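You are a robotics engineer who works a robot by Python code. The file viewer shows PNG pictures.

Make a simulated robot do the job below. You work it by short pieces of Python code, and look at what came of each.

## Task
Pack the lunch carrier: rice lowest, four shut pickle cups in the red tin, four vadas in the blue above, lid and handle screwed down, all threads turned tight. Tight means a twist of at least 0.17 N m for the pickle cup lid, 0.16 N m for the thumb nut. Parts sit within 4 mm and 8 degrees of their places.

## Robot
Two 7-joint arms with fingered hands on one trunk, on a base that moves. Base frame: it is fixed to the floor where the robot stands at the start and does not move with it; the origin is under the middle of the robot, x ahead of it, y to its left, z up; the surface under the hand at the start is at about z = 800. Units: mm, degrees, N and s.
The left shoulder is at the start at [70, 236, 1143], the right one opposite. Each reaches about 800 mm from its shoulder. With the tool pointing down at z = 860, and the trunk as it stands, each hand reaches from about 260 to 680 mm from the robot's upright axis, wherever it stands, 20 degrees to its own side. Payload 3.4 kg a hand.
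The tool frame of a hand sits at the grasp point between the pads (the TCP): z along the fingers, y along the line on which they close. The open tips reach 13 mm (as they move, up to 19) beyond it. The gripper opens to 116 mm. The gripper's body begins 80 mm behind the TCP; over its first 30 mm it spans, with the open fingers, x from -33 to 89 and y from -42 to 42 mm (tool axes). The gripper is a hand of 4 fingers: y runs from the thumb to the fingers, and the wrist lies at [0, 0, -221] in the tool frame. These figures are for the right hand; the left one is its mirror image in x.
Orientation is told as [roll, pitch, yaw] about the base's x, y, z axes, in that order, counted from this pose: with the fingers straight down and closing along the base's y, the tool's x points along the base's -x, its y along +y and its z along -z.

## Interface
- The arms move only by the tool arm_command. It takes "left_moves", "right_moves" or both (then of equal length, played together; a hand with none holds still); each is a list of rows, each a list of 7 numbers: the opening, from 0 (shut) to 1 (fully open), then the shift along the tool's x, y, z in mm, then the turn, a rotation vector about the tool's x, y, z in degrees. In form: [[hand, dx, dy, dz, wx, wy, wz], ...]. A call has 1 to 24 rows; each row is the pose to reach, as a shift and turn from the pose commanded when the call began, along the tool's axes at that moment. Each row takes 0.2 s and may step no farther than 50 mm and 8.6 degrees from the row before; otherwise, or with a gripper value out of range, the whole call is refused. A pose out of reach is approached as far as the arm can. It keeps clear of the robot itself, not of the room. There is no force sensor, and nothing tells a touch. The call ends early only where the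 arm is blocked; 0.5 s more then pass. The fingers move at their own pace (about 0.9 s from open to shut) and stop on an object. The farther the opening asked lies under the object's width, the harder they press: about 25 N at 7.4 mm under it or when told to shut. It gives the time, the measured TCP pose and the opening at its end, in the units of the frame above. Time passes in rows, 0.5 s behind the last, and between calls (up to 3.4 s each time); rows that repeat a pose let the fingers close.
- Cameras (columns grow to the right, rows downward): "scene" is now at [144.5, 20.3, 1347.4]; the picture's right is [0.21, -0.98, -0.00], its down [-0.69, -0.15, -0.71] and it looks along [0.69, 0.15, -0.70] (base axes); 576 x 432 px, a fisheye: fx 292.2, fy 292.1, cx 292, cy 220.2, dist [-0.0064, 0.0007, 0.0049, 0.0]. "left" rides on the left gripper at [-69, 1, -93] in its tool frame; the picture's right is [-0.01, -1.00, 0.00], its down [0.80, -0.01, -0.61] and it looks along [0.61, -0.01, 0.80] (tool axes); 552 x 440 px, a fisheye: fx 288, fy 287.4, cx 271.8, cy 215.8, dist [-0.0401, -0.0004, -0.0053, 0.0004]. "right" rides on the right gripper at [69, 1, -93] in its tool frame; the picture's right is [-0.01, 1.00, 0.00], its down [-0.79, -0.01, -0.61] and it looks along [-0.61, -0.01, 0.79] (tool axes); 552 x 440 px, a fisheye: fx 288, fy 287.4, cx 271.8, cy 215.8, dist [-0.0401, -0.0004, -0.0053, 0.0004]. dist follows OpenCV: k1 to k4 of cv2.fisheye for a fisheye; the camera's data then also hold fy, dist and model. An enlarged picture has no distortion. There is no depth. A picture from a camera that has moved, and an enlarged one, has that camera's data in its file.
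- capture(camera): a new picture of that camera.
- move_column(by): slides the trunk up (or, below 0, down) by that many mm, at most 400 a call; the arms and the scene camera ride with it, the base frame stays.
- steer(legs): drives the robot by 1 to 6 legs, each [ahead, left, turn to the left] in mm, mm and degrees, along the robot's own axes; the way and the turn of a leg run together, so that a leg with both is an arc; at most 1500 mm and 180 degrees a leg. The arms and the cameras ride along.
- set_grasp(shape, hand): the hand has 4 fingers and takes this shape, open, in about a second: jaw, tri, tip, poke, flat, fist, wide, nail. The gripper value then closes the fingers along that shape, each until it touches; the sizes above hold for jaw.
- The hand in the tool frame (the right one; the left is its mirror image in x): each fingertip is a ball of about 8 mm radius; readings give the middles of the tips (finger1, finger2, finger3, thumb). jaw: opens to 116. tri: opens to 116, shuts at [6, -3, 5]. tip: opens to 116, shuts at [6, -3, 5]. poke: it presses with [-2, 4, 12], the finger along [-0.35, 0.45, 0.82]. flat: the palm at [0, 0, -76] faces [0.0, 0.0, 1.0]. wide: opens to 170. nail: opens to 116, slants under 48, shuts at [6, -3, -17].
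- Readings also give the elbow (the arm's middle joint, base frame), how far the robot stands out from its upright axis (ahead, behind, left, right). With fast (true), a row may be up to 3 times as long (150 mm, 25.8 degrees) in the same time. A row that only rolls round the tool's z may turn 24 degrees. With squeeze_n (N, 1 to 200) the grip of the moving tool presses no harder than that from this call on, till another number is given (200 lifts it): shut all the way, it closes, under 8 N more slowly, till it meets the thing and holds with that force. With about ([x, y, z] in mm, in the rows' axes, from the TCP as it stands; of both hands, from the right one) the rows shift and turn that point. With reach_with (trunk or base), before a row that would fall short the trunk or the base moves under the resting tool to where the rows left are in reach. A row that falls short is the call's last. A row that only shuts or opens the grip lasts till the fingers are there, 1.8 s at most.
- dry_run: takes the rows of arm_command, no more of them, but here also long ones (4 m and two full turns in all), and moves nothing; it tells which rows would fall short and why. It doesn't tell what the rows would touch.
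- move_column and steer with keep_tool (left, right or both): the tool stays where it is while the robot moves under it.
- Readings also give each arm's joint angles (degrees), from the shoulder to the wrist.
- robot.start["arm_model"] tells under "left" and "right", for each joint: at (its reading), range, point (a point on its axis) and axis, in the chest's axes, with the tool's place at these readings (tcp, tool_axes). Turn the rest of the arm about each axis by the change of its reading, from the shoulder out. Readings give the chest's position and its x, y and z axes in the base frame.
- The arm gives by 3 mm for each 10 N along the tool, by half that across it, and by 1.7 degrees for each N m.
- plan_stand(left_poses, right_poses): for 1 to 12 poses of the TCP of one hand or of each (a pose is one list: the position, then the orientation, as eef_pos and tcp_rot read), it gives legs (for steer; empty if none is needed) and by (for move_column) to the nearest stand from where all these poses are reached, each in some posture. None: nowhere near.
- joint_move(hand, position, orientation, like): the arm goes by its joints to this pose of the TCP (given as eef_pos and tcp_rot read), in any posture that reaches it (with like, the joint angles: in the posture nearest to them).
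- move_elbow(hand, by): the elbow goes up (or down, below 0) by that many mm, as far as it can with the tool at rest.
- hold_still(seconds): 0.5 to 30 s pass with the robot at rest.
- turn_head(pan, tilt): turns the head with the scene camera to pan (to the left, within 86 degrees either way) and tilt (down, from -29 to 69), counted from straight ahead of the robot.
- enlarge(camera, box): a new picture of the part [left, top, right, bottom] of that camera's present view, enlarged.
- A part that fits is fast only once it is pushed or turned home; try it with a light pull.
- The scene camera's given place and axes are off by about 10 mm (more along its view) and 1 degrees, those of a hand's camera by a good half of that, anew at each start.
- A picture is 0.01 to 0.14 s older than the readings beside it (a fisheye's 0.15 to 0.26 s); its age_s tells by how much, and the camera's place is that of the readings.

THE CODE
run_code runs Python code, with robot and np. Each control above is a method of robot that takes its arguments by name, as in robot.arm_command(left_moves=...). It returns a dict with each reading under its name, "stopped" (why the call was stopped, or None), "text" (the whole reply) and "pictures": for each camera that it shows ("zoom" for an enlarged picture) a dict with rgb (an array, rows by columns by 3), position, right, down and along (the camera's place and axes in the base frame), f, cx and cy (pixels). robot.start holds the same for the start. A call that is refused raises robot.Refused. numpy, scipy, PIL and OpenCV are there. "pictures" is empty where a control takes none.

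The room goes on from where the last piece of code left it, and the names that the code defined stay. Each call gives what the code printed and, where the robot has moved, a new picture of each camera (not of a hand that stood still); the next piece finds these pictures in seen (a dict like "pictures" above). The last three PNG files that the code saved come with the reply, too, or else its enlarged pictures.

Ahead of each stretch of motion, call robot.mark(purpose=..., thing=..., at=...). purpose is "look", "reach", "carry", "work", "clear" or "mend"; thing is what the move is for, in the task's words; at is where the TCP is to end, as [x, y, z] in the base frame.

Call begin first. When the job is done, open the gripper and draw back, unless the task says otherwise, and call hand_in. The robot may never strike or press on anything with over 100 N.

Request:
begin()

```text
The code runs in /workdir/runs/start0.
clock: 0.0
left_eef_pos: [374.8, 171.0, 1051.1]
left_tcp_rot: [-0.1, 0.0, 0.0]
left_width: 115.9
left_shape: jaw
left_fingertips: [[-19.5, 66.6, 4.7], [18.6, 66.2, 5.1], [18.4, -66.4, 5.0], [-18.6, -66.0, 5.3]]
left_joint angles: [84.6, 48.5, -58.5, 121.2, -78.4, 115.2, -15.7]
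left_elbow: [271.0, 425.1, 1139.5]
right_eef_pos: [556.5, -120.0, 1101.9]
right_tcp_rot: [0.0, 0.2, 0.0]
right_width: 116.0
right_shape: jaw
right_fingertips: [[19.0, 66.2, 5.6], [-19.1, 65.6, 4.6], [-18.8, -65.5, 4.5], [18.7, -66.1, 4.9]]
right_joint angles: [99.6, 17.1, -69.0, 60.0, -94.0, 115.0, 133.8]
right_elbow: [335.3, -293.6, 1200.4]
trunk travel left (down, up): [-650.0, 290.0]
robot x, y, heading: [2.0, -0.8, -0.1]
stands out: [607.0, 263.0, 497.0, 366.0]
chest position: [4.5, 0.7, 1142.6]
chest axes: [[1.0, 0.0, -0.0031], [0.0, 1.0, -0.0004], [0.0031, 0.0004, 1.0]]
head pan, tilt: [12.3, 44.5]
at 0 s; pictures: scene, right, left
```

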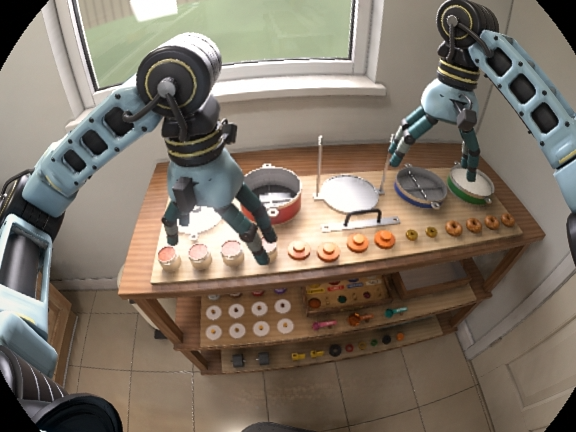

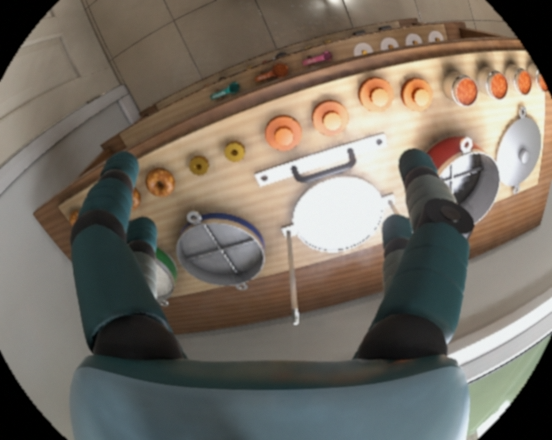

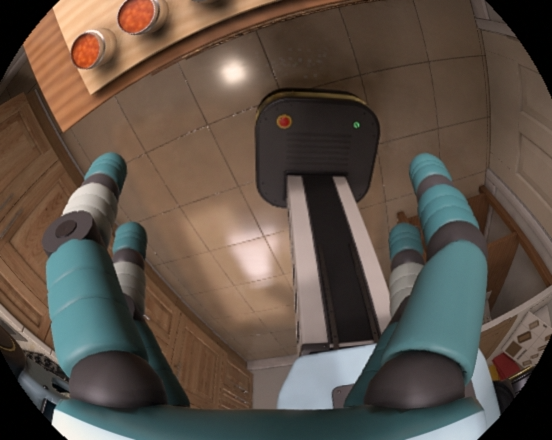

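```python
import numpy as np, cv2, json, os
from PIL import Image
print(robot.start.keys())
for k,v in robot.start['pictures'].items():
    print(k,{a:(b if a!='rgb' else b.shape) for a,b in v.items()})
print(robot.start['arm_model'])
z1=robot.enlarge(camera='scene',box=[150,130,330,290])
z2=robot.enlarge(camera='scene',box=[280,120,440,280])
z3=robot.enlarge(camera='scene',box=[380,140,540,270])
for z in (z1,z2,z3):
    v=z['pictures']['zoom']
    print({a:(b if a!='rgb' else b.shape) for a,b in v.items()})
print(z1['text'])
```

```text
dict_keys(['stopped', 'text', 'clock', 'left_eef_pos', 'left_tcp_rot', 'left_width', 'left_shape', 'left_fingertips', 'left_joint angles', 'left_elbow', 'right_eef_pos', 'right_tcp_rot', 'right_width', 'right_shape', 'right_fingertips', 'right_joint angles', 'right_elbow', 'trunk travel left (down, up)', 'robot x, y, heading', 'stands out', 'chest position', 'chest axes', 'head pan, tilt', 'pictures', 'arm_model'])
scene {'position': array([ 144.5,   20.3, 1347.4]), 'right': array([ 2.127e-01, -9.771e-01, -2.000e-04]), 'down': array([-0.6877, -0.1495, -0.7104]), 'along': array([ 0.6942,  0.1512, -0.7038]), 'f': 292.2, 'cx': 292.0, 'cy': 220.2, 'fy': 292.1, 'dist': array([-0.0064,  0.0007,  0.0049,  0.    ]), 'model': 'fisheye', 'age_s': 0.214, 'rgb': (432, 576, 3)}
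right {'position': array([ 486.8, -120.3, 1195.8]), 'right': array([ 0.0081,  1.    , -0.0022]), 'down': array([ 0.796 , -0.0051,  0.6052]), 'along': array([ 0.6052, -0.0066, -0.796 ]), 'f': 288.0, 'cx': 271.8, 'cy': 215.8, 'fy': 287.4, 'dist': array([-0.0401, -0.0004, -0.0053,  0.0004]), 'model': 'fisheye', 'age_s': 0.205, 'rgb': (440, 552, 3)}
left {'position': array([ 443.8,  170.8, 1143.8]), 'right': array([ 0.01 , -1.   ,  0.001]), 'down': array([-0.7938, -0.0073,  0.6082]), 'along': array([-0.6081, -0.0069, -0.7938]), 'f': 288.0, 'cx': 271.8, 'cy': 215.8, 'fy': 287.4, 'dist': array([-0.0401, -0.0004, -0.0053,  0.0004]), 'model': 'fisheye', 'age_s': 0.222, 'rgb': (440, 552, 3)}
{'left': {'at': [84.56, 48.45, -58.53, 121.2, -78.39, 115.18, -15.66], 'range': [[-66.0, 170.0], [-23.0, 147.0], [-147.0, 147.0], [2.0, 144.0], [-164.0, 164.0], [-115.0, 115.0], [-172.0, 172.0]], 'point': [[66.5, 168.7, 0.4], [66.5, 235.6, 0.4], [120.6, 297.0, -4.6], [266.7, 424.0, -2.9], [316.6, 349.3, 43.8], [366.6, 169.4, 131.6], [366.9, 169.5, 76.6]], 'axis': [[0.0, -1.0, -0.0004], [0.0917, -0.0004, 0.9958], [-0.6605, -0.7484, 0.0605], [0.3108, -0.3459, -0.8853], [-0.2425, 0.8718, -0.4257], [0.9628, 0.2703, 0.0052], [-0.0051, -0.0011, 1.0]], 'slides': [False, False, False, False, False, False, False], 'tcp': [367.8, 169.7, -89.8], 'tool_axes': [[-1.0, -0.0004, -0.0051], [-0.0004, 1.0, 0.0011], [0.0051, 0.0011, -1.0]]}, 'right': {'at': [99.56, 17.11, -69.04, 60.04, -93.98, 115.03, 133.77], 'range': [[-66.0, 170.0], [-23.0, 147.0], [-147.0, 147.0], [2.0, 144.0], [-164.0, 164.0], [-115.0, 115.0], [-172.0, 172.0]], 'point': [[66.5, -169.7, 0.2], [66.5, -236.6, 0.2], [143.7, -260.8, 13.4], [330.1, -291.5, 55.8], [413.9, -250.8, 95.5], [548.6, -121.6, 183.6], [548.8, -121.5, 128.6]], 'axis': [[0.0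, -1.0, -0.0004], [0.1691, 0.0004, -0.9856], [0.942, -0.2943, 0.1615], [-0.2616, -0.3424, 0.9024], [0.6526, 0.6261, 0.4267], [-0.6912, 0.7226, -0.0032], [0.0051, 0.0005, -1.0]], 'slides': [False, False, False, False, False, False, False], 'tcp': [549.7, -121.5, -37.8], 'tool_axes': [[-1.0, 0.0007, -0.0051], [0.0007, 1.0, 0.0005], [0.0051, 0.0005, -1.0]]}}
{'position': array([ 144.5,   20.3, 1347.4]), 'right': array([ 2.127e-01, -9.771e-01, -2.000e-04]), 'down': array([-0.6877, -0.1495, -0.7104]), 'along': array([ 0.6942,  0.1512, -0.7038]), 'f': 841.6, 'cx': 461.9, 'cy': 322.8, 'age_s': 0.214, 'rgb': (576, 576, 3)}
{'position': array([ 144.5,   20.3, 1347.4]), 'right': array([ 2.127e-01, -9.771e-01, -2.000e-04]), 'down': array([-0.6877, -0.1495, -0.7104]), 'along': array([ 0.6942,  0.1512, -0.7038]), 'f': 921.5, 'cx': 39.3, 'cy': 364.4, 'age_s': 0.214, 'rgb': (576, 576, 3)}
{'position': array([ 144.5,   20.3, 1347.4]), 'right': array([ 2.127e-01, -9.771e-01, -2.000e-04]), 'down': array([-0.6877, -0.1495, -0.7104]), 'along': array([ 0.6942,  0.1512, -0.7038]), 'f': 659.8, 'cx': -205.3, 'cy': 337.5, 'age_s': 0.214, 'rgb': (576, 576, 3)}
2.88 times; it has an f, cx and cy of its own
at 0 s; pictures: 002_zoom.png, 003_zoom.png, 004_zoom.png
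```

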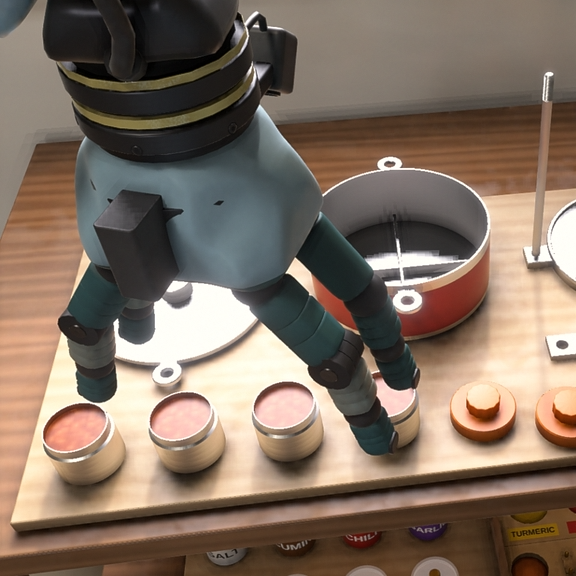

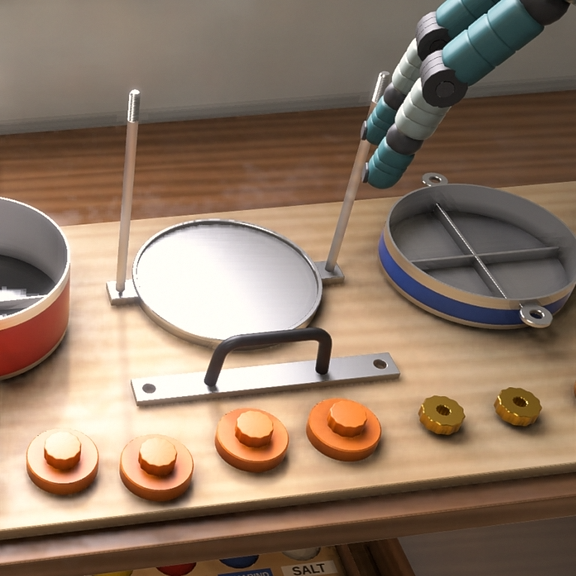

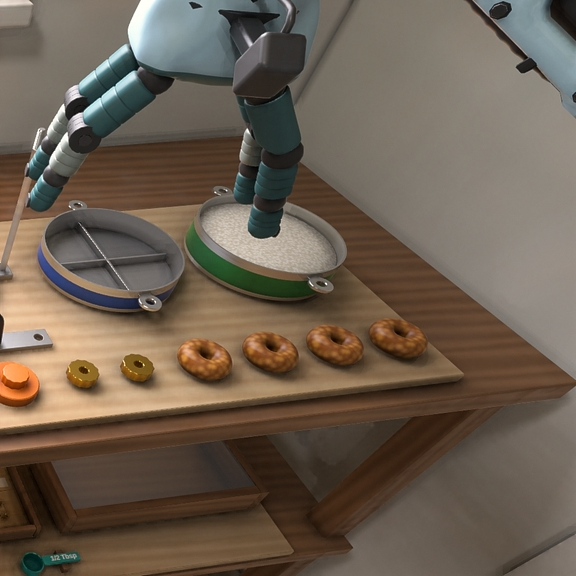

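```python
from scipy.spatial.transform import Rotation as Rot
from scipy.optimize import least_squares
def ray(p,u,v):
    if p.get('model')=='fisheye':
        x=(u-p['cx'])/p['f']; y=(v-p['cy'])/p.get('fy',p['f'])
        rd=np.hypot(x,y); k=p['dist']; th=rd
        for _ in range(20):
            t2=th*th
            fv=th*(1+k[0]*t2+k[1]*t2**2+k[2]*t2**3+k[3]*t2**4)-rd
            df=1+3*k[0]*t2+5*k[1]*t2**2+7*k[2]*t2**3+9*k[3]*t2**4
            th-=fv/df
        s=np.sin(th)/max(rd,1e-9)
        d=x*s*np.array(p['right'])+y*s*np.array(p['down'])+np.cos(th)*np.array(p['along'])
    else:
        d=(u-p['cx'])/p['f']*np.array(p['right'])+(v-p['cy'])/p['f']*np.array(p['down'])+np.array(p['along'])
    return d/np.linalg.norm(d)
def proj(p,X):
    X=np.atleast_2d(np.array(X,float))-np.array(p['position'])
    x=X@np.array(p['right']);y=X@np.array(p['down']);z=X@np.array(p['along'])
    if p.get('model')=='fisheye':
        r=np.hypot(x,y); th=np.arctan2(r,z); k=p['dist'];t2=th*th
        rd=th*(1+k[0]*t2+k[1]*t2**2+k[2]*t2**3+k[3]*t2**4)
        s=rd/np.maximum(r,1e-9)
        return np.c_[p['cx']+p['f']*x*s,p['cy']+p.get('fy',p['f'])*y*s]
    return np.c_[p['cx']+p['f']*x/z,p['cy']+p['f']*y/z]
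def onz(p,u,v,z):
    d=ray(p,u,v);o=np.array(p['position']);return o+d*(z-o[2])/d[2]
def tri(obs):
    A=np.zeros((3,3));b=np.zeros(3)
    for p,u,v in obs:
        d=ray(p,u,v);M=np.eye(3)-np.outer(d,d);A+=M;b+=M@np.array(p['position'])
    X=np.linalg.solve(A,b)
    e=[np.linalg.norm(np.cross(X-p['position'],ray(p,u,v))) for p,u,v in obs]
    return X.round(1),np.round(e,1)
def zoom(cam,box):
    return robot.enlarge(camera=cam,box=[int(b) for b in box])['pictures']['zoom']
S0=robot.start['pictures']
zs1,zs2,zs3=[z['pictures']['zoom'] for z in (z1,z2,z3)]
zr1=zoom('right',[240,60,440,260])
zr2=zoom('right',[120,130,320,330])
zr3=zoom('right',[390,50,552,240])
```

```text
at 0 s; pictures: 005_zoom.png, 006_zoom.png, 007_zoom.png
```

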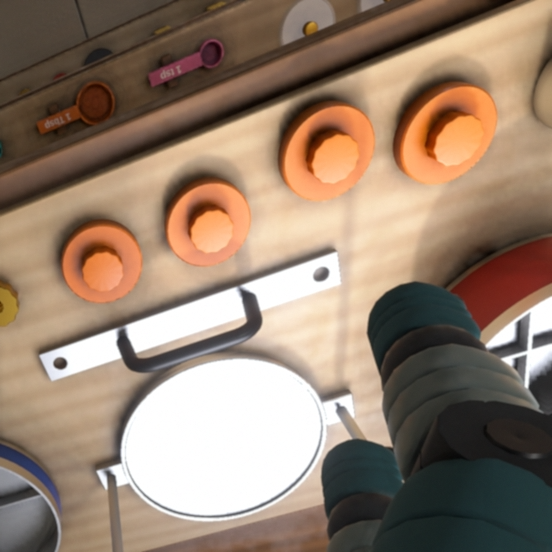

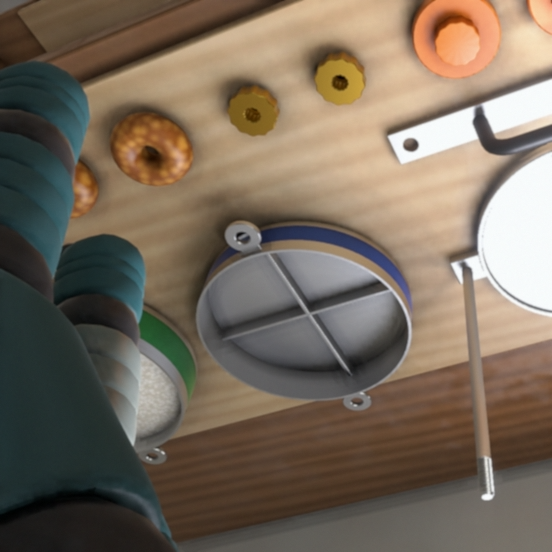

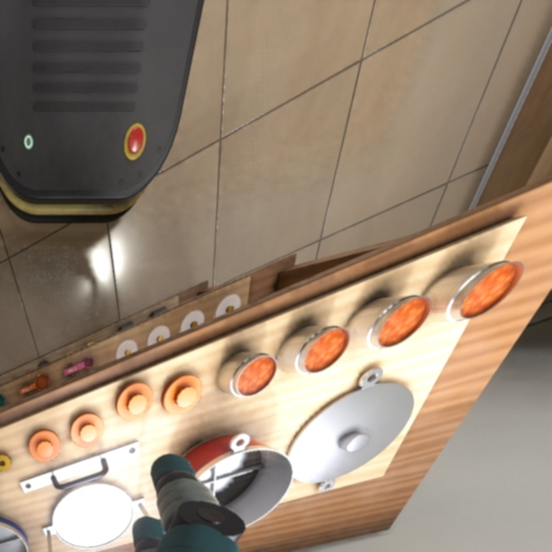

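```python
for n,o in dict(
 handleL=[(zs2,149,388),(zr1,321,273)],
 handleR=[(zs2,380,364),(zr1,60.5,363)],
 rodLfoot=[(zs2,121,291),(zr1,340,408)],
 rodRfoot=[(zs2,331,270),(zr1,110,474)],
 rodRtip=[(zs2,383,73),(zr2,488,497)],
 lid1=[(zs2,62,445),(zr1,459,141)],
 lid2=[(zs2,158,451),(zr1,334,158)],
 lid3=[(zs2,254,424),(zr1,212,231)],
 lid4=[(zs2,347,413),(zr1,102,270)],
 nut1=[(zs2,442,410),(zr2,340,82)],
 nut2=[(zs2,519,403),(zr2,253,115)],
 blue_e1=[(zs2,536,315),(zr2,243,237)],
 blue_e2=[(zs2,434,179),(zr2,357,402)],
 blue_c=[(zs2,475,256),(zr2,308,311)],
 green_e2=[(zs3,223,190),(zr2,152,456)],
 vada1=[(zs3,205,353),(zr2,151,152)],
 red_e1=[(zs1,407,299),(zr3,239,442)],
 lid_e1=[(zs1,167,373),(zr3,370,378)],
 cup1=[(zs1,77,428),(zr3,490,290)],
 cup2=[(zs1,183,416),(zr3,402,321)],
 cup3=[(zs1,285,405),(zr3,322,350)],
).items(): print(n,*tri(o))
print(onz(zs1,548,73,980))
```

```text
handleL [636.4  36.6 833.9] [7.6 7.6]
handleR [ 683.8 -129.5  854.6] [3.3 3.3]
rodLfoot [738.6  74.2 836.8] [9.4 9.4]
rodRfoot [772.1 -93.3 865.8] [7. 7.]
rodRtip [ 781.4  -90.9 1029.1] [10. 10.]
lid1 [560.1  89.8 841.7] [7.3 7.3]
lid2 [566.4  22.4 846.3] [6.6 6.6]
lid3 [601.8 -40.6 852.8] [5.2 5.2]
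lid4 [ 619.9 -103.2  861.2] [4.3 4.3]
nut1 [ 640.8 -168.2  859.6] [1.7 1.7]
nut2 [ 658.3 -220.   861.8] [0.5 0.5]
blue_e1 [ 716.8 -227.9  896.9] [0.4 0.4]
blue_e2 [ 844.5 -165.4  917.2] [6.7 6.7]
blue_c [ 774.5 -194.   899.5] [3.3 3.3]
green_e2 [ 782.4 -267.2  994.6] [3.2 3.2]
vada1 [ 671.9 -276.7  878.2] [2.2 2.2]
red_e1 [610.7 161.8 880. ] [10.6 10.6]
lid_e1 [545.  354.2 816.1] [11.4 11.4]
cup1 [458.  375.7 846.6] [10.2 10.2]
cup2 [483.5 302.2 849.1] [10.4 10.4]
cup3 [510.  231.3 848.9] [10.6 10.6]
[830.22643659  91.55833    980.        ]
at 0 s; pictures: none, as the robot has not moved
```

```python
ps=S0['scene']
for z in (800,830):
  print(z)
  for n,(u,v) in dict(tFL=(118,291),tFR=(544,235),tBL=(157,163),tBR=(465,142),bFL=(151,282),bFR=(523,232),legFL=(202,374),legFR=(476,352)).items():
    print(n,onz(ps,u,v,z if 'leg' not in n else 0).round(0))
def Rtool(rpy):
    return Rot.from_euler('xyz',rpy,degrees=True).as_matrix()@np.diag([-1,1,-1.])
st=robot.start
for h in ('left','right'):
    R=Rtool(st[h+'_tcp_rot']);P=np.array(st[h+'_eef_pos'])
    tips=P+np.array(st[h+'_fingertips'])@R.T
    print(h,tips.round(1),proj(zs1 if h=='left' else zs3,tips).round(1))
zl1=zoom('left',[40,0,260,130])
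zs4=zoom('scene',[100,130,300,330])
zs5=zoom('scene',[130,180,230,280])
```

```text
800
tFL [357. 497. 800.]
tFR [ 796. -711.  800.]
tBL [873. 693. 800.]
tBR [1349. -527.  800.]
bFL [409. 422. 800.]
bFR [ 791. -607.  800.]
legFL [386. 504.   0.]
legFR [ 715. -847.    0.]
830
tFL [345. 471. 830.]
tFR [ 760. -671.  830.]
tBL [833. 656. 830.]
tBR [1283. -497.  830.]
bFL [394. 400. 830.]
bFR [ 755. -572.  830.]
legFL [386. 504.   0.]
legFR [ 715. -847.    0.]
left [[ 394.3  237.6 1046.3]
 [ 356.2  237.2 1045.9]
 [ 356.4  104.6 1046.2]
 [ 393.4  105.  1045.9]] [[141.7 342.2]
 [103.7 400.5]
 [377.6 448.7]
 [399.  387. ]]
right [[ 537.5  -53.8 1096.4]
 [ 575.6  -54.4 1097.2]
 [ 575.3 -185.5 1097.3]
 [ 537.8 -186.1 1097.1]] [[ 29.6 215.8]
 [ 28.9 184.5]
 [229.8 207. ]
 [245.2 240. ]]
at 0 s; pictures: 008_zoom.png, 009_zoom.png, 010_zoom.png
```

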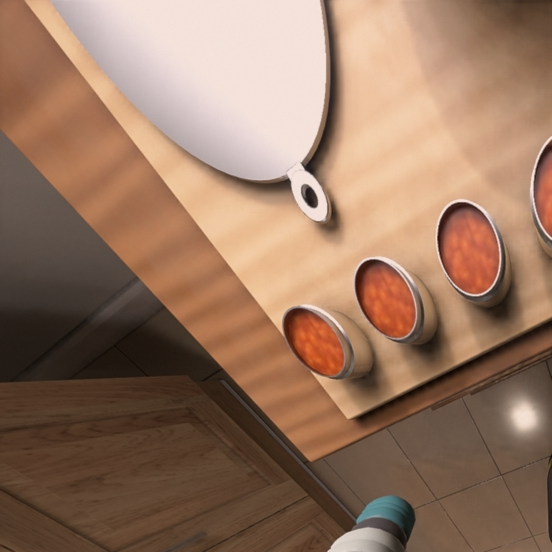

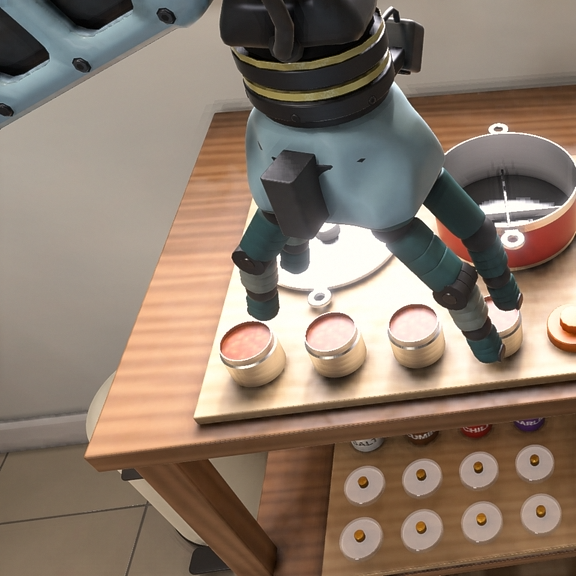

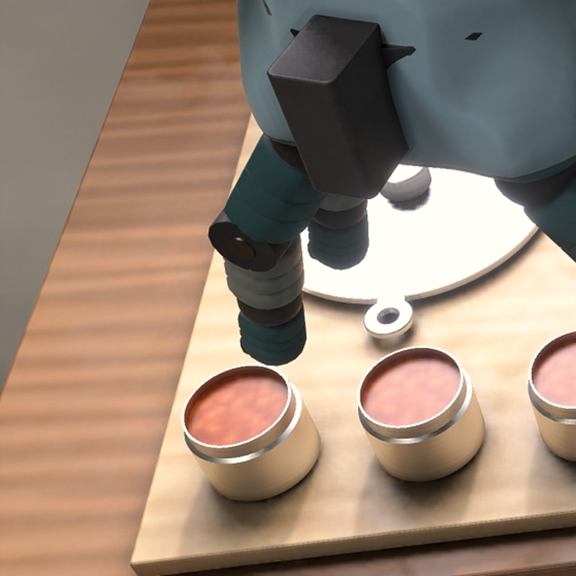

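```python
for h,z in (('left',zs4),('right',zs3)):
    R=Rtool(st[h+'_tcp_rot']);P=np.array(st[h+'_eef_pos'])
    for q in ([69,1,-93],[-69,1,-93],[0,0,-80],[33,0,-80],[33,0,-110],[0,0,-221],[0,0,-166],[89,0,-93]):
        print(h,q,proj(z,P+R@np.array(q)).round(0))
a=zoom('scene',[400,0,560,190])
b=zoom('scene',[110,20,300,270])
```

```text
left [69, 1, -93] [[279. 283.]]
left [-69, 1, -93] [[403. 105.]]
left [0, 0, -80] [[358. 202.]]
left [33, 0, -80] [[328. 247.]]
left [33, 0, -110] [[311. 196.]]
left [0, 0, -221] [[ 273. -109.]]
left [0, 0, -166] [[314.  39.]]
left [89, 0, -93] [[256. 320.]]
right [69, 1, -93] [[220. 120.]]
right [-69, 1, -93] [[169.  21.]]
right [0, 0, -80] [[184.  87.]]
right [33, 0, -80] [[196. 112.]]
right [33, 0, -110] [[221.  56.]]
right [0, 0, -221] [[ 320. -236.]]
right [0, 0, -166] [[257. -86.]]
right [89, 0, -93] [[232. 139.]]
at 0 s; pictures: 011_zoom.png, 012_zoom.png
```

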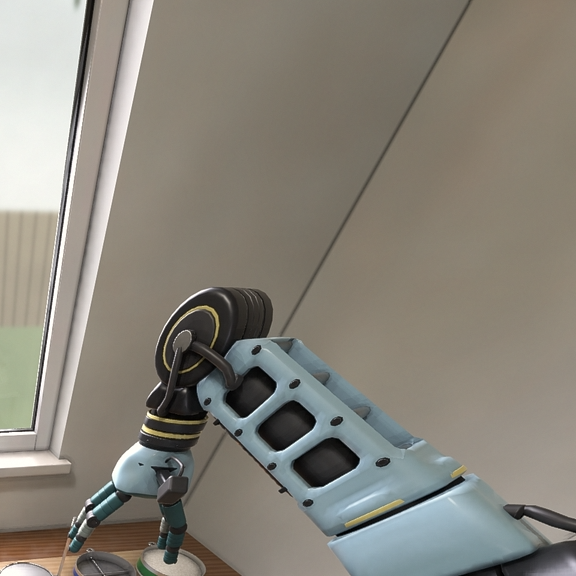

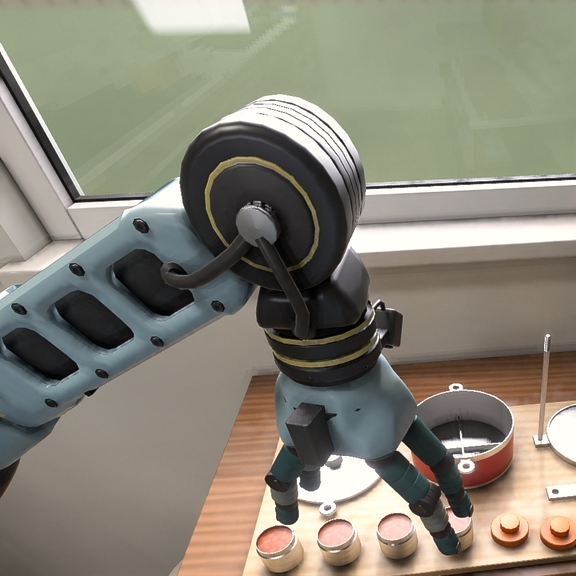

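```python
CAL={c:np.zeros(6) for c in ('scene','left','right')}
def tag(p,c): p['cam']=c; return p
for p in (zs1,zs2,zs3,zs4,zs5,S0['scene']): tag(p,'scene')
for p in (zr1,zr2,zr3,S0['right']): tag(p,'right')
for p in (zl1,S0['left']): tag(p,'left')
def zoom(cam,box):
    return tag(robot.enlarge(camera=cam,box=[int(b) for b in box])['pictures']['zoom'],cam)
def cor(p,cal=None,extra=None):
    c=(cal or CAL)[p['cam']]
    if extra is None: extra=p.get('extra')
    if extra is not None: c=c+extra
    R=np.c_[p['right'],p['down'],p['along']]
    U,_,Vt=np.linalg.svd(R);R=U@Vt
    q=dict(p);q['position']=np.array(p['position'])+R@c[:3]
    R2=R@Rot.from_rotvec(np.radians(c[3:])).as_matrix()
    q['right'],q['down'],q['along']=R2.T
    return q
OBS=dict(
 handleL=[(zs2,149,388),(zr1,321,273)],
 handleR=[(zs2,380,364),(zr1,60.5,363),(zr2,411,145),(zs3,38,337)],
 rodLfoot=[(zs2,121,291),(zr1,340,408)],
 rodRfoot=[(zs2,331,270),(zr1,110,474)],
 rodRtip=[(zs2,383,73),(zr2,488,497)],
 lid1=[(zs2,62,445),(zr1,459,141)],
 lid2=[(zs2,158,451),(zr1,334,158)],
 lid3=[(zs2,254,424),(zr1,212,231)],
 lid4=[(zs2,347,413),(zr1,102,270)],
 nut1=[(zs2,442,410),(zr2,340,82)],
 nut2=[(zs2,519,403),(zr2,253,115)],
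 blue_e1=[(zs2,536,315),(zr2,243,237)],
 blue_e2=[(zs2,434,179),(zr2,357,402)],
 blue_c=[(zs2,475,256),(zr2,308,311)],
 vada1=[(zs3,205,353),(zr2,151,152)],
 red_e1=[(zs1,407,299),(zr3,239,442)],
 lid_e1=[(zs5,388,316),(zr3,370,378),(zl1,310,195)],
 cup1=[(zs5,237,407),(zr3,490,290),(zl1,314,342)],
 cup2=[(zs5,411,389),(zr3,402,321),(zl1,386,298)],
 cup3=[(zs1,285,405),(zr3,322,350),(zl1,469,247)],
 boardFL=[(zs5,131,566),(zr3,527,217),(zl1,352,417)],
 tableFL=[(zs4,84,458),(zl1,310,461)],
)
KNOWN=[(zs1,137,328,[394.3,237.6,1046.3]),(zs1,96,385,[356.2,237.2,1045.9]),(zs1,377,438,[356.4,104.6,1046.2]),(zs1,400,373,[393.4,105,1045.9]),
 (zs3,42,197,[537.5,-53.8,1096.4]),(zs3,39,165,[575.6,-54.4,1097.2]),(zs3,247,192,[575.3,-185.5,1097.3]),(zs3,264,224,[537.8,-186.1,1097.1])]
def BA(OBS,KNOWN=(),X0=None,flat=(),sig=1.5,verbose=True):
    names=list(OBS);cams=['scene','left','right']
    x0=np.r_[np.concatenate([CAL[c] for c in cams]),np.concatenate([tri([(cor(p),u,v) for p,u,v in OBS[n]])[0] for n in names])]
    def res(x):
        cal={c:x[6*i:6*i+6] for i,c in enumerate(cams)};X=x[18:].reshape(-1,3);r=[];cache={}
        def C(p):
            if id(p) not in cache: cache[id(p)]=cor(p,cal)
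            return cache[id(p)]
        for i,n in enumerate(names):
            for p,u,v in OBS[n]: r+=list((proj(C(p),X[i])[0]-[u,v])/sig)
        for p,u,v,P in KNOWN: r+=list((proj(C(p),P)[0]-[u,v])/4)
        for c in cams:
            s=1 if c=='scene' else .6
            r+=list(cal[c]/(s*np.array([6,6,10,.7,.7,.7])))
        for g in flat:
            zz=np.array([X[names.index(n),2] for n in g]);r+=list((zz-zz.mean())/.4)
        return np.array(r)
    s=least_squares(res,x0,loss='soft_l1');x=s.x
    for i,c in enumerate(cams): CAL[c]=x[6*i:6*i+6];print(c,CAL[c].round(2))
    X={n:x[18+3*i:21+3*i] for i,n in enumerate(names)}
    if verbose:
        for n in names: print(n,X[n].round(1),[tuple((proj(cor(p),X[n])[0]-[u,v]).round(0).astype(int).tolist()) for p,u,v in OBS[n]])
    return X
X=BA(OBS,KNOWN,flat=[['lid1','lid2','lid3','lid4'],['cup1','cup2','cup3'],['nut1','nut2'],['handleL','handleR'],['rodLfoot','rodRfoot'],['blue_e1','blue_e2']])
ps=cor(S0['scene'])
print('wall',onz(ps,462,343,0),onz(ps,490,405,0))
print('base front',onz(cor(zr3),70,221,100),onz(cor(zr3),70,221,200))
```

```text
scene [ 1.   -0.33 11.65 -1.15 -0.34 -0.11]
left [ 1.46 -0.74  4.3   0.14 -0.09  0.43]
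right [ 1.72  3.87 -3.04 -0.04  0.32  0.38]
handleL [644.   45.3 813.3] [(0, 0), (0, 0)]
handleR [ 709.9 -129.7  813.3] [(-1, -1), (0, 0), (0, 0), (0, 0)]
rodLfoot [750.5  84.3 815.6] [(0, -1), (0, -1)]
rodRfoot [815.2 -91.1 815.6] [(0, 1), (0, 1)]
rodRtip [ 820.2  -88.2 1000.9] [(0, -1), (0, 0)]
lid1 [561.2  97.5 830. ] [(0, -1), (0, 0)]
lid2 [569.6  29.9 830. ] [(0, 0), (0, 0)]
lid3 [609.8 -34.5 830. ] [(0, 0), (0, 0)]
lid4 [ 634.  -100.6  830. ] [(0, 1), (1, 1)]
nut1 [ 661.6 -171.6  820.7] [(0, 1), (0, 0)]
nut2 [ 682.7 -228.6  820.6] [(0, -1), (0, 0)]
blue_e1 [ 767.  -246.3  837.3] [(0, 0), (0, 0)]
blue_e2 [ 945.1 -180.9  837.3] [(0, 0), (0, 0)]
blue_c [ 849.5 -212.4  825.6] [(0, 0), (0, 0)]
vada1 [ 701.3 -293.   833.8] [(1, 0), (0, 0)]
red_e1 [612.9 170.1 870. ] [(0, 1), (1, 1)]
lid_e1 [542.5 359.5 812.3] [(0, 1), (1, 0), (0, -1)]
cup1 [455.7 380.9 844.3] [(-1, 0), (0, 0), (1, -1)]
cup2 [482.  309.6 844.2] [(0, 0), (0, 1), (0, 1)]
cup3 [509.3 237.6 844.2] [(1, 0), (1, 2), (0, 0)]
boardFL [392.3 409.7 803.3] [(0, 0), (-1, -2), (-4, 0)]
tableFL [341.5 489.1 793.2] [(0, 0), (1, 0)]
wall [ 742.47402687 -747.82734915    0.        ] [ 402.22916421 -908.29564083    0.        ]
base front [223.82317461  -2.86181233 100.        ] [247.83230419 -13.37600299 200.        ]
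at 0 s; pictures: none, as the robot has not moved
```

```python
HD=20.2
def T2B(n,t,z=None):
    c,s=np.cos(np.radians(HD)),np.sin(np.radians(HD))
    v=[n*c-t*s,n*s+t*c]
    return np.array(v if z is None else v+[z])
def B2T(P):
    P=np.array(P,float);c,s=np.cos(np.radians(HD)),np.sin(np.radians(HD))
    Q=P.copy();Q[...,0]=P[...,0]*c+P[...,1]*s;Q[...,1]=-P[...,0]*s+P[...,1]*c
    return Q
ST=dict(robot.start)
def upd(r):
    for k,v in r.items():
        if k not in('pictures','text'): ST[k]=v
    if r.get('stopped'): print('STOPPED',r['stopped'])
    return r
def leg_to(n,t,hd=HD):
    x,y,h=ST['robot x, y, heading'];d=T2B(n,t)-[x,y];th=np.radians(hd-h);a=-(np.radians(h)+th/2)
    v=np.array([[np.cos(a),-np.sin(a)],[np.sin(a),np.cos(a)]])@d/np.sinc(th/2/np.pi)
    return [float(v[0]),float(v[1]),float(hd-h)]
L=leg_to(210,-280);print(L)
robot.mark(purpose='reach',thing='rice tin',at=[float(a) for a in T2B(765,-400,1102)])
r=upd(robot.steer(legs=[L]));print(r['text'])
print(B2T(np.array(ST['robot x, y, heading'])))
```

```text
[255.5615652579379, -238.72042495974964, 20.3]
clock: 2.7
left_eef_pos: [584.6, 99.4, 1050.2]
left_tcp_rot: [0.0, 0.3, 20.0]
left_width: 115.9
left_shape: jaw
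left_fingertips: [[-19.5, 66.6, 4.7], [18.6, 66.2, 5.1], [18.4, -66.4, 5.0], [-18.6, -66.0, 5.3]]
left_joint angles: [84.5, 48.4, -58.5, 121.1, -78.4, 115.2, -15.7]
left_elbow: [400.8, 300.6, 1140.3]
right_eef_pos: [856.6, -112.3, 1101.2]
right_tcp_rot: [0.0, 0.2, 19.9]
right_width: 116.0
right_shape: jaw
right_fingertips: [[19.0, 66.2, 5.6], [-19.1, 65.6, 4.6], [-18.8, -65.5, 4.5], [18.7, -66.1, 4.9]]
right_joint angles: [99.5, 17.0, -69.1, 59.9, -94.0, 115.0, 133.7]
right_elbow: [703.2, -347.0, 1199.0]
trunk travel left (down, up): [-650.0, 290.0]
robot x, y, heading: [293.5, -188.7, 19.9]
stands out: [608.0, 263.0, 497.0, 366.0]
chest position: [295.2, -187.9, 1143.8]
chest axes: [[0.9396, 0.3422, -0.0037], [-0.3422, 0.9396, -0.0001], [0.0035, 0.0014, 1.0]]
head pan, tilt: [12.3, 44.5]
[ 210.28993203 -278.4386548    19.9       ]
at 3 s; pictures: scene, right, left
```

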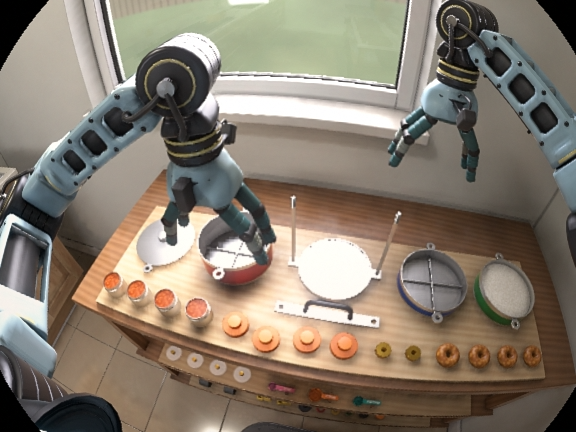

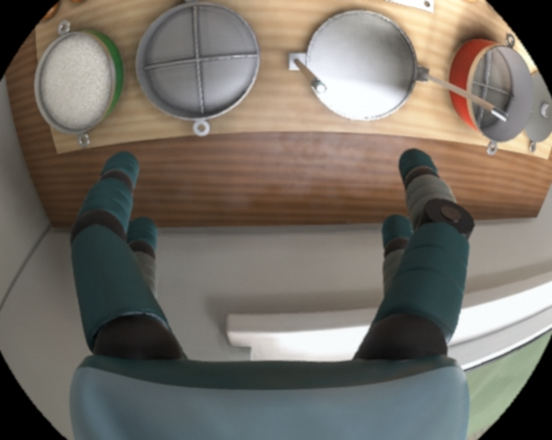

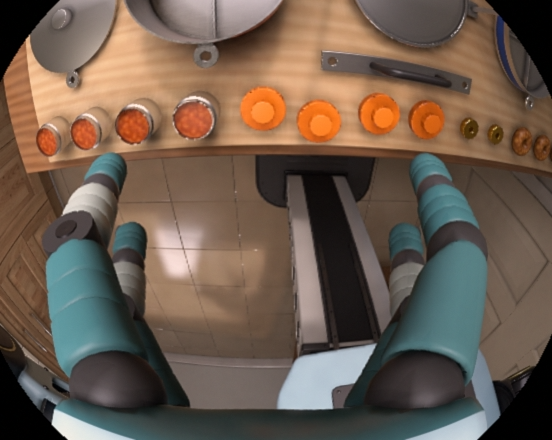

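```python
S1={c:tag(p,c) for c,p in seen.items()}
b1=zoom('scene',[270,185,410,335])
b2=zoom('scene',[385,225,545,385])
b3=zoom('scene',[215,270,395,380])
```

```text
at 3 s; pictures: 015_zoom.png, 016_zoom.png, 017_zoom.png
```

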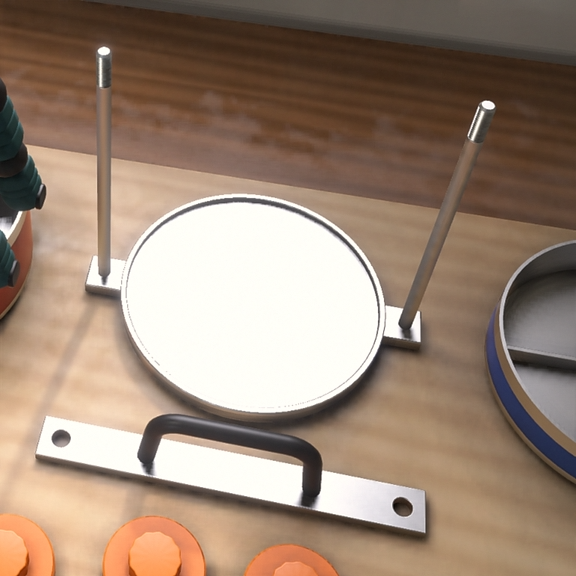

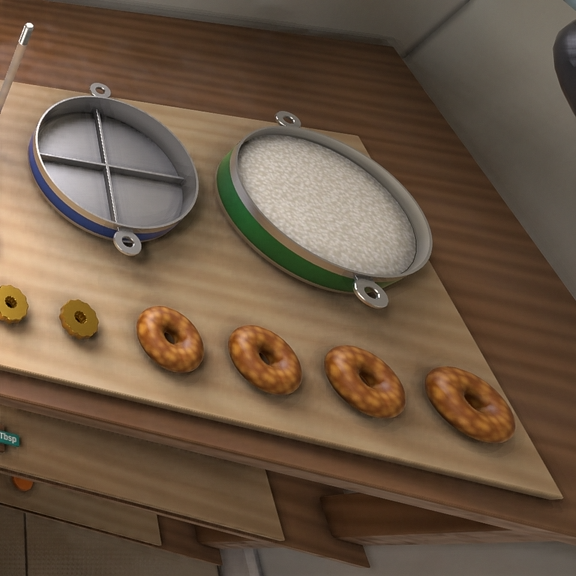

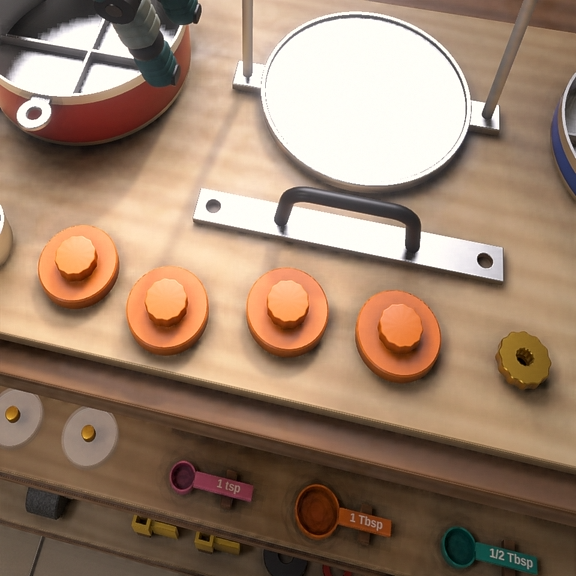

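```python
c1=zoom('right',[25,10,165,160])
c2=zoom('right',[125,0,275,145])
c3=zoom('right',[275,0,515,140])
```

```text
at 3 s; pictures: 018_zoom.png, 019_zoom.png, 020_zoom.png
```

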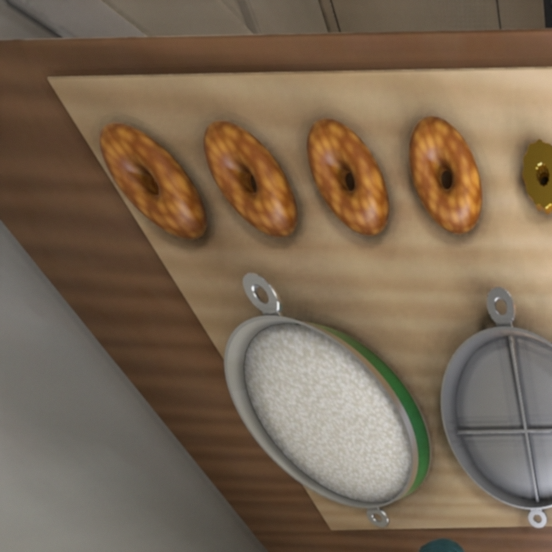

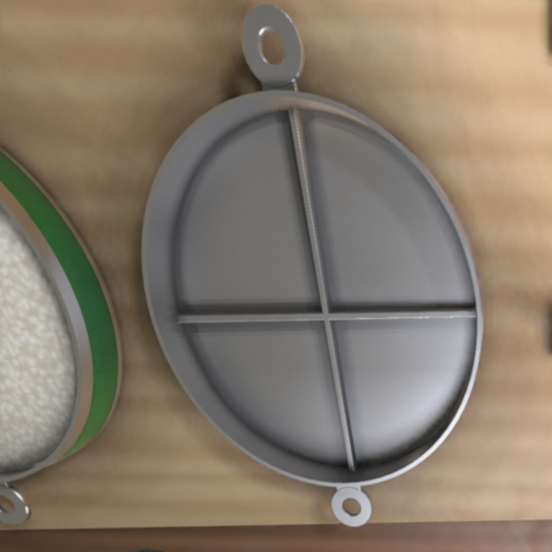

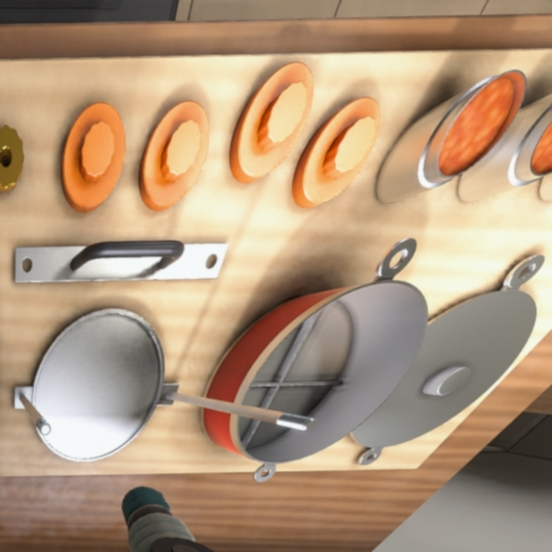

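```python
d1=zoom('left',[100,20,300,160])
d2=zoom('left',[290,30,520,160])
b4=zoom('scene',[95,200,285,340])
```

```text
at 3 s; pictures: 021_zoom.png, 022_zoom.png, 023_zoom.png
```

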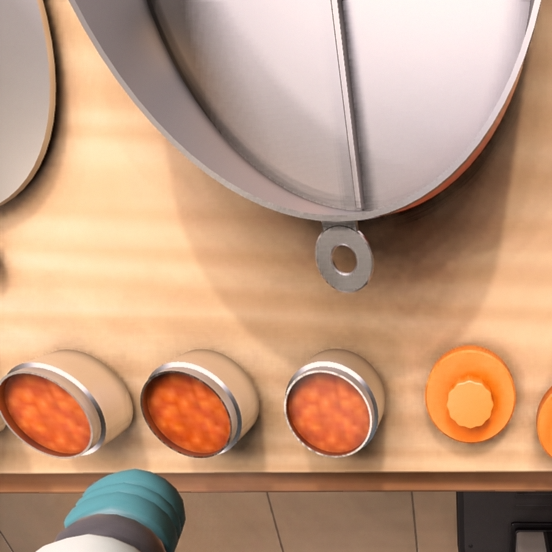

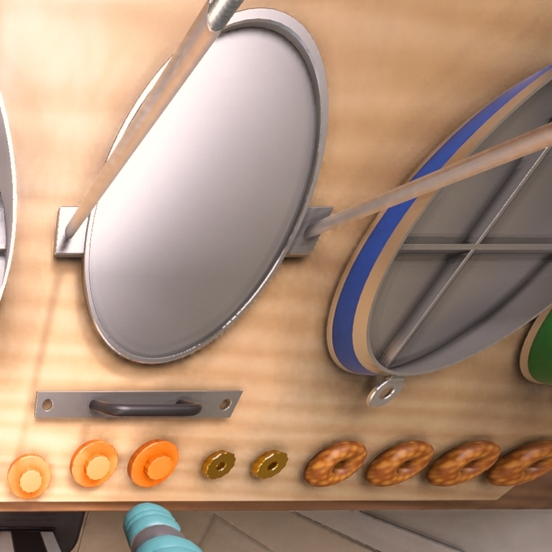

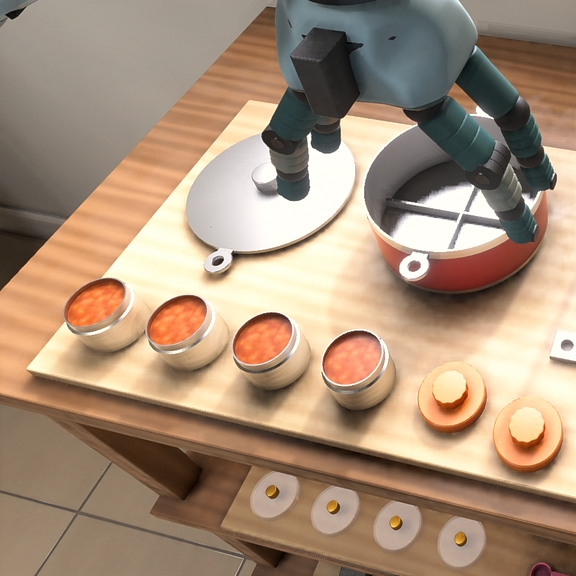

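```python
def add(d):
    for n,o in d.items(): OBS.setdefault(n,[]).extend(o)
add(dict(
 handleL=[(b1,61,438),(b3,213,206),(c3,211.5,262),(d2,48,405),(b4,567.5,344.5)],
 handleR=[(b1,402,506),(b3,485,261),(c3,27,264.5),(d2,225,405)],
 rodLfoot=[(b1,105,273),(b3,248,74),(d2,69,232)],
 rodRfoot=[(b1,405,325),(b3,488,115),(d2,312,231)],
 rodRtip=[(b1,488,105),(c3,45,429),(b2,29,25)],
 rodLtip=[(b1,104,51),(zs2,135,92),(zs1,549,74),(c3,309,424)],
 lid1=[(b3,76,256),(d1,469,405),(b4,449,387),(c3,354,148)],
 lid2=[(b3,166,299),(b4,527,424),(c3,289,111),(d2,31,481)],
 lid3=[(b3,287,301),(c3,183,148),(d2,99,469)],
 lid4=[(b3,400,325),(c3,98,150),(d2,161,469)],
 nut1=[(b3,526,355),(b2,10,302),(c3,6,158),(d2,221,465)],
 nut2=[(b2,80,317),(c1,543,177),(d2,272,465)],
 blue_e1=[(b2,127,242),(c2,272,45),(c1,501,306),(d2,386,391)],
 blue_e2=[(b2,100,90),(c2,351,506),(c1,538,518)],
 blue_c=[(b2,107,166),(c2,326,316),(c1,526,431),(d2,474,246)],
 green_e1=[(b2,371,292),(c1,261,294),(zs3,320,284)],
 green_e2=[(b2,288,119),(c1,378,518),(c2,10,505),(zs3,223,190)],
 red_e1=[(b3,33,112),(d1,344,259),(b4,414,266),(c3,398,258)],
 red_e2=[(c3,265,472),(zs1,390,162),(zs4,498,128)],
 lid_e1=[(b4,218,260),(c3,524,272)],
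 lid_e2=[(c3,371,455),(zr3,326,486)],
 lid_knob=[(c3,449,381),(zr3,355,441)],
 cup1=[(b4,95,304)],cup2=[(b4,177,321),(d1,43,414)],cup3=[(b4,264,339),(d1,186,414)],cup4=[(b4,353,358),(d1,327,412),(c3,481,122)],
 boardFL=[(b4,27,369)],boardFR=[(b2,562,497),(c1,47,77),(zs3,464,377)],boardBR=[(b2,358,135),(c1,331,530)],boardBL=[(b4,249,100),(c3,416,468)],
))
OBS.pop('vada1');OBS.pop('tableFL')
def pkey(p): return (p['cam'],)+tuple(np.round(p['position'],1))
EX={}
def cor(p,cal=None,ex=None):
    c=(cal or CAL)[p['cam']]+(ex if ex is not None else EX).get(pkey(p),0)
    R=np.c_[p['right'],p['down'],p['along']]
    U,_,Vt=np.linalg.svd(R);R=U@Vt
    q=dict(p);q['position']=np.array(p['position'])+R@c[:3]
    R2=R@Rot.from_rotvec(np.radians(c[3:])).as_matrix()
    q['right'],q['down'],q['along']=R2.T
    return q
def BA(OBS,KNOWN=(),flat=(),sig=1.0,verbose=True,ps=.4,rs=.08):
    names=list(OBS);cams=['scene','left','right']
    keys=sorted({pkey(p) for n in names for p,u,v in OBS[n]});nk=len(keys)
    x0=np.r_[np.concatenate([CAL[c] for c in cams]),np.concatenate([EX.get(k,np.zeros(6)) for k in keys]),np.concatenate([tri([(cor(p),u,v) for p,u,v in OBS[n]])[0] for n in names])]
    G={}
    for i,n in enumerate(names):
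        for p,u,v in OBS[n]: G.setdefault(id(p),[p,[],[]]);G[id(p)][1].append(i);G[id(p)][2].append([u,v])
    def un(x): return {c:x[6*i:6*i+6] for i,c in enumerate(cams)},{k:x[18+6*i:24+6*i] for i,k in enumerate(keys)},x[18+6*nk:].reshape(-1,3)
    def res(x):
        cal,ex,X=un(x);r=[]
        for p,ii,uv in G.values(): r.append(((proj(cor(p,cal,ex),X[ii])-uv)/sig).ravel())
        for p,u,v,P in KNOWN: r.append((proj(cor(p,cal,ex),P)[0]-[u,v])/4)
        for c in cams: r.append(cal[c]/((1 if c=='scene' else .6)*np.array([6,6,10,.7,.7,.7])))
        for k in keys: r.append(ex[k]/np.array([ps]*3+[rs]*3))
        for g in flat:
            zz=np.array([X[names.index(n),2] for n in g]);r.append((zz-zz.mean())/.3)
        return np.concatenate(r)
    s=least_squares(res,x0,loss='soft_l1',f_scale=1.5,max_nfev=40);cal,ex,XX=un(s.x)
    CAL.update(cal);EX.update(ex)
    for c in cams: print(c,CAL[c].round(2))
    if verbose:
        for k in keys: print(k[0],ex[k].round(2))
    X={n:XX[i] for i,n in enumerate(names)}
    if verbose:
        for n in names: print(n,B2T(X[n]).round(1),[round(float(np.linalg.norm(proj(cor(p),X[n])[0]-[u,v])),1) for p,u,v in OBS[n]])
    return X
FLAT=[['lid1','lid2','lid3','lid4'],['cup1','cup2','cup3','cup4'],['nut1','nut2'],['handleL','handleR'],['rodLfoot','rodRfoot'],['rodLtip','rodRtip'],['blue_e1','blue_e2'],['green_e1','green_e2'],['red_e1','red_e2'],['lid_e1','lid_e2'],['boardFL','boardFR','boardBL','boardBR']]
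X=BA(OBS,KNOWN,flat=FLAT)
```

```text
scene [ 2.44 -2.07 10.4  -1.45 -0.56 -0.21]
left [1.72 0.12 8.26 0.04 0.17 0.06]
right [ 0.8   3.24 -4.77  0.14  0.62  0.18]
left [-0.21  0.11 -0.23  0.03 -0.12 -0.03]
left [ 0.23 -0.1   0.27 -0.02  0.14  0.04]
right [ 0.01 -0.03  0.02  0.02  0.03  0.05]
right [-0.    0.06 -0.04 -0.02 -0.02 -0.04]
scene [ 0.1  -0.1   0.04  0.03  0.01 -0.01]
scene [-0.09  0.09 -0.03 -0.04 -0.01  0.01]
handleL [ 616.5 -177.9  815.5] [0.2, 0.7, 0.1, 0.4, 1.2, 1.0, 0.6]
handleR [ 617.9 -363.8  815.5] [0.7, 0.5, 0.8, 0.2, 0.5, 1.0, 0.2, 0.9]
rodLfoot [ 730.7 -177.4  815.9] [1.2, 0.6, 0.6, 0.6, 0.8]
rodRfoot [ 732.8 -364.3  816. ] [1.2, 2.2, 1.4, 0.6, 1.5]
rodRtip [ 733.9 -362.8 1002.6] [1.3, 1.1, 0.5, 1.0, 0.2]
lid1 [ 556.2 -101.1  832.1] [0.2, 1.1, 1.7, 1.9, 0.8, 3.3]
lid2 [ 541.2 -166.9  832.4] [0.8, 0.7, 0.2, 0.7, 1.8, 0.9]
lid3 [ 557.  -241.2  832.2] [0.3, 0.2, 0.9, 0.8, 1.3]
lid4 [ 557.5 -311.2  832.2] [1.1, 1.6, 0.7, 0.8, 1.3]
nut1 [ 558.6 -386.7  823.3] [0.4, 0.3, 2.1, 0.7, 0.9, 0.5]
nut2 [ 559.  -446.8  823.1] [1.0, 0.6, 0.3, 0.4, 1.1]
blue_e1 [ 630.7 -491.1  840.5] [0.4, 0.8, 0.3, 0.5, 0.2, 2.2]
blue_e2 [ 817.3 -489.8  840.6] [0.4, 0.9, 0.4, 0.5, 0.7]
blue_c [ 724.5 -491.2  823.3] [0.6, 1.2, 0.5, 0.2, 0.6, 0.4]
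red_e1 [627.2 -51.3 874.3] [1.4, 1.1, 1.6, 1.6, 0.3, 1.0]
lid_e1 [626.3 149.7 817.2] [1.0, 1.3, 1.9, 1.0, 0.2]
cup1 [552.8 198.9 849.2] [0.3, 0.4, 0.5, 0.8]
cup2 [553.6 124.  849. ] [1.1, 1.6, 0.8, 0.5, 1.5]
cup3 [554.6  48.2 849.1] [0.6, 3.0, 0.6, 0.5, 1.0]
boardFL [504.1 248.  808.2] [0.4, 2.2, 4.6, 0.5]
rodLtip [ 732.3 -177.1 1002.5] [0.3, 0.1, 0.3, 0.7]
green_e1 [ 624.4 -685.8  849.6] [0.3, 0.5, 1.0]
green_e2 [ 811.4 -681.7  849.5] [1.3, 0.8, 2.4, 1.6]
red_e2 [813.5 -49.9 874.3] [0.9, 0.5, 0.7]
lid_e2 [809.9 149.2 817.3] [0.8, 1.1]
lid_knob [719.  151.3 829.8] [0.3, 0.4]
cup4 [554.  -26.  849.3] [1.6, 4.2, 2.4]
boardFR [ 511.3 -792.3  808.2] [0.9, 0.2, 1.9]
boardBR [ 841.2 -789.6  808.2] [0.5, 0.5]
boardBL [832.1 249.8 808.2] [0.4, 0.5]
at 3 s; pictures: none, as the robot has not moved
```

```python
from PIL import ImageDraw
def TT(Q):
    Q=np.array(Q,float);c,s=np.cos(np.radians(HD)),np.sin(np.radians(HD))
    P=Q.copy();P[...,0]=Q[...,0]*c-Q[...,1]*s;P[...,1]=Q[...,0]*s+Q[...,1]*c
    return P
def ortho(p,n0,t0,z,half=110,px=440,circles=(),grid=20,pts=()):
    q=cor(p);s=2*half/px
    jj,ii=np.meshgrid(np.arange(px),np.arange(px))
    Q=np.stack([n0+half-(ii+.5)*s,t0+half-(jj+.5)*s,np.full(ii.shape,z,float)],-1).reshape(-1,3)
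    uv=proj(q,TT(Q)).reshape(px,px,2).astype(np.float32)
    im=cv2.remap(np.ascontiguousarray(p['rgb']),uv[...,0],uv[...,1],cv2.INTER_CUBIC)
    I=Image.fromarray(im);d=ImageDraw.Draw(I)
    f=lambda n,t:((t0+half-t)/s-.5,(n0+half-n)/s-.5)
    if grid:
        for t in np.arange(np.ceil((t0-half)/grid)*grid,t0+half,grid):
            x=f(0,t)[0];d.line([x,0,x,6],fill=(0,255,0));d.text((x-8,7),'%d'%t,fill=(0,255,0))
        for n in np.arange(np.ceil((n0-half)/grid)*grid,n0+half,grid):
            y=f(n,0)[1];d.line([0,y,6,y],fill=(0,255,0));d.text((8,y-5),'%d'%n,fill=(0,255,0))
    for n,t,r in circles:
        for a in np.linspace(0,2*np.pi,max(16,int(r/s/1.2)),endpoint=False):
            x,y=f(n+r*np.cos(a),t+r*np.sin(a));d.point((round(x),round(y)),fill=(0,255,255))
    for n,t in pts:
        x,y=f(n,t);d.line([x-4,y,x+4,y],fill=(255,0,255));d.line([x,y-4,x,y+4],fill=(255,0,255))
    return I
NI=[0]
def show(ims,cols=None):
    ims=[Image.fromarray(i) if isinstance(i,np.ndarray) else i for i in ims]
    cols=cols or len(ims);w=max(i.width for i in ims);h=max(i.height for i in ims)
    M=Image.new('RGB',(w*cols,h*((len(ims)+cols-1)//cols)))
    for k,i in enumerate(ims): M.paste(i,(k%cols*w,k//cols*h))
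    NI[0]+=1;M.save('v%03d.png'%NI[0])
g=[(717.9,-683.7,75),(624.4,-685.8,4.5),(811.4,-681.7,4.5),(624.4,-685.8,12)]
show([ortho(b2,718,-684,849.5,circles=g),ortho(c1,718,-684,849.5,circles=g),ortho(c2,724,-490.5,840.5,circles=[(724,-490.5,75),(630.7,-491.1,4.5)])])
show([ortho(d1,554,-26,849,half=40,circles=[(554,-26,25)],grid=10),ortho(b3,557,-241.2,832.2,half=40,circles=[(557,-241.2,12.5)],grid=10),ortho(b3,558.6,-386.7,823.2,half=40,circles=[(558.6,-386.7,15)],grid=10),
 ortho(b3,557,-241.2,818,half=40,circles=[(557,-241.2,28)],grid=10),ortho(b2,555,-515,818,half=40,grid=10),ortho(b1,732,-271,816,half=110,circles=[(731.7,-270.8,75)])],3)
```

```text
at 3 s; pictures: v001.png, v002.png
```

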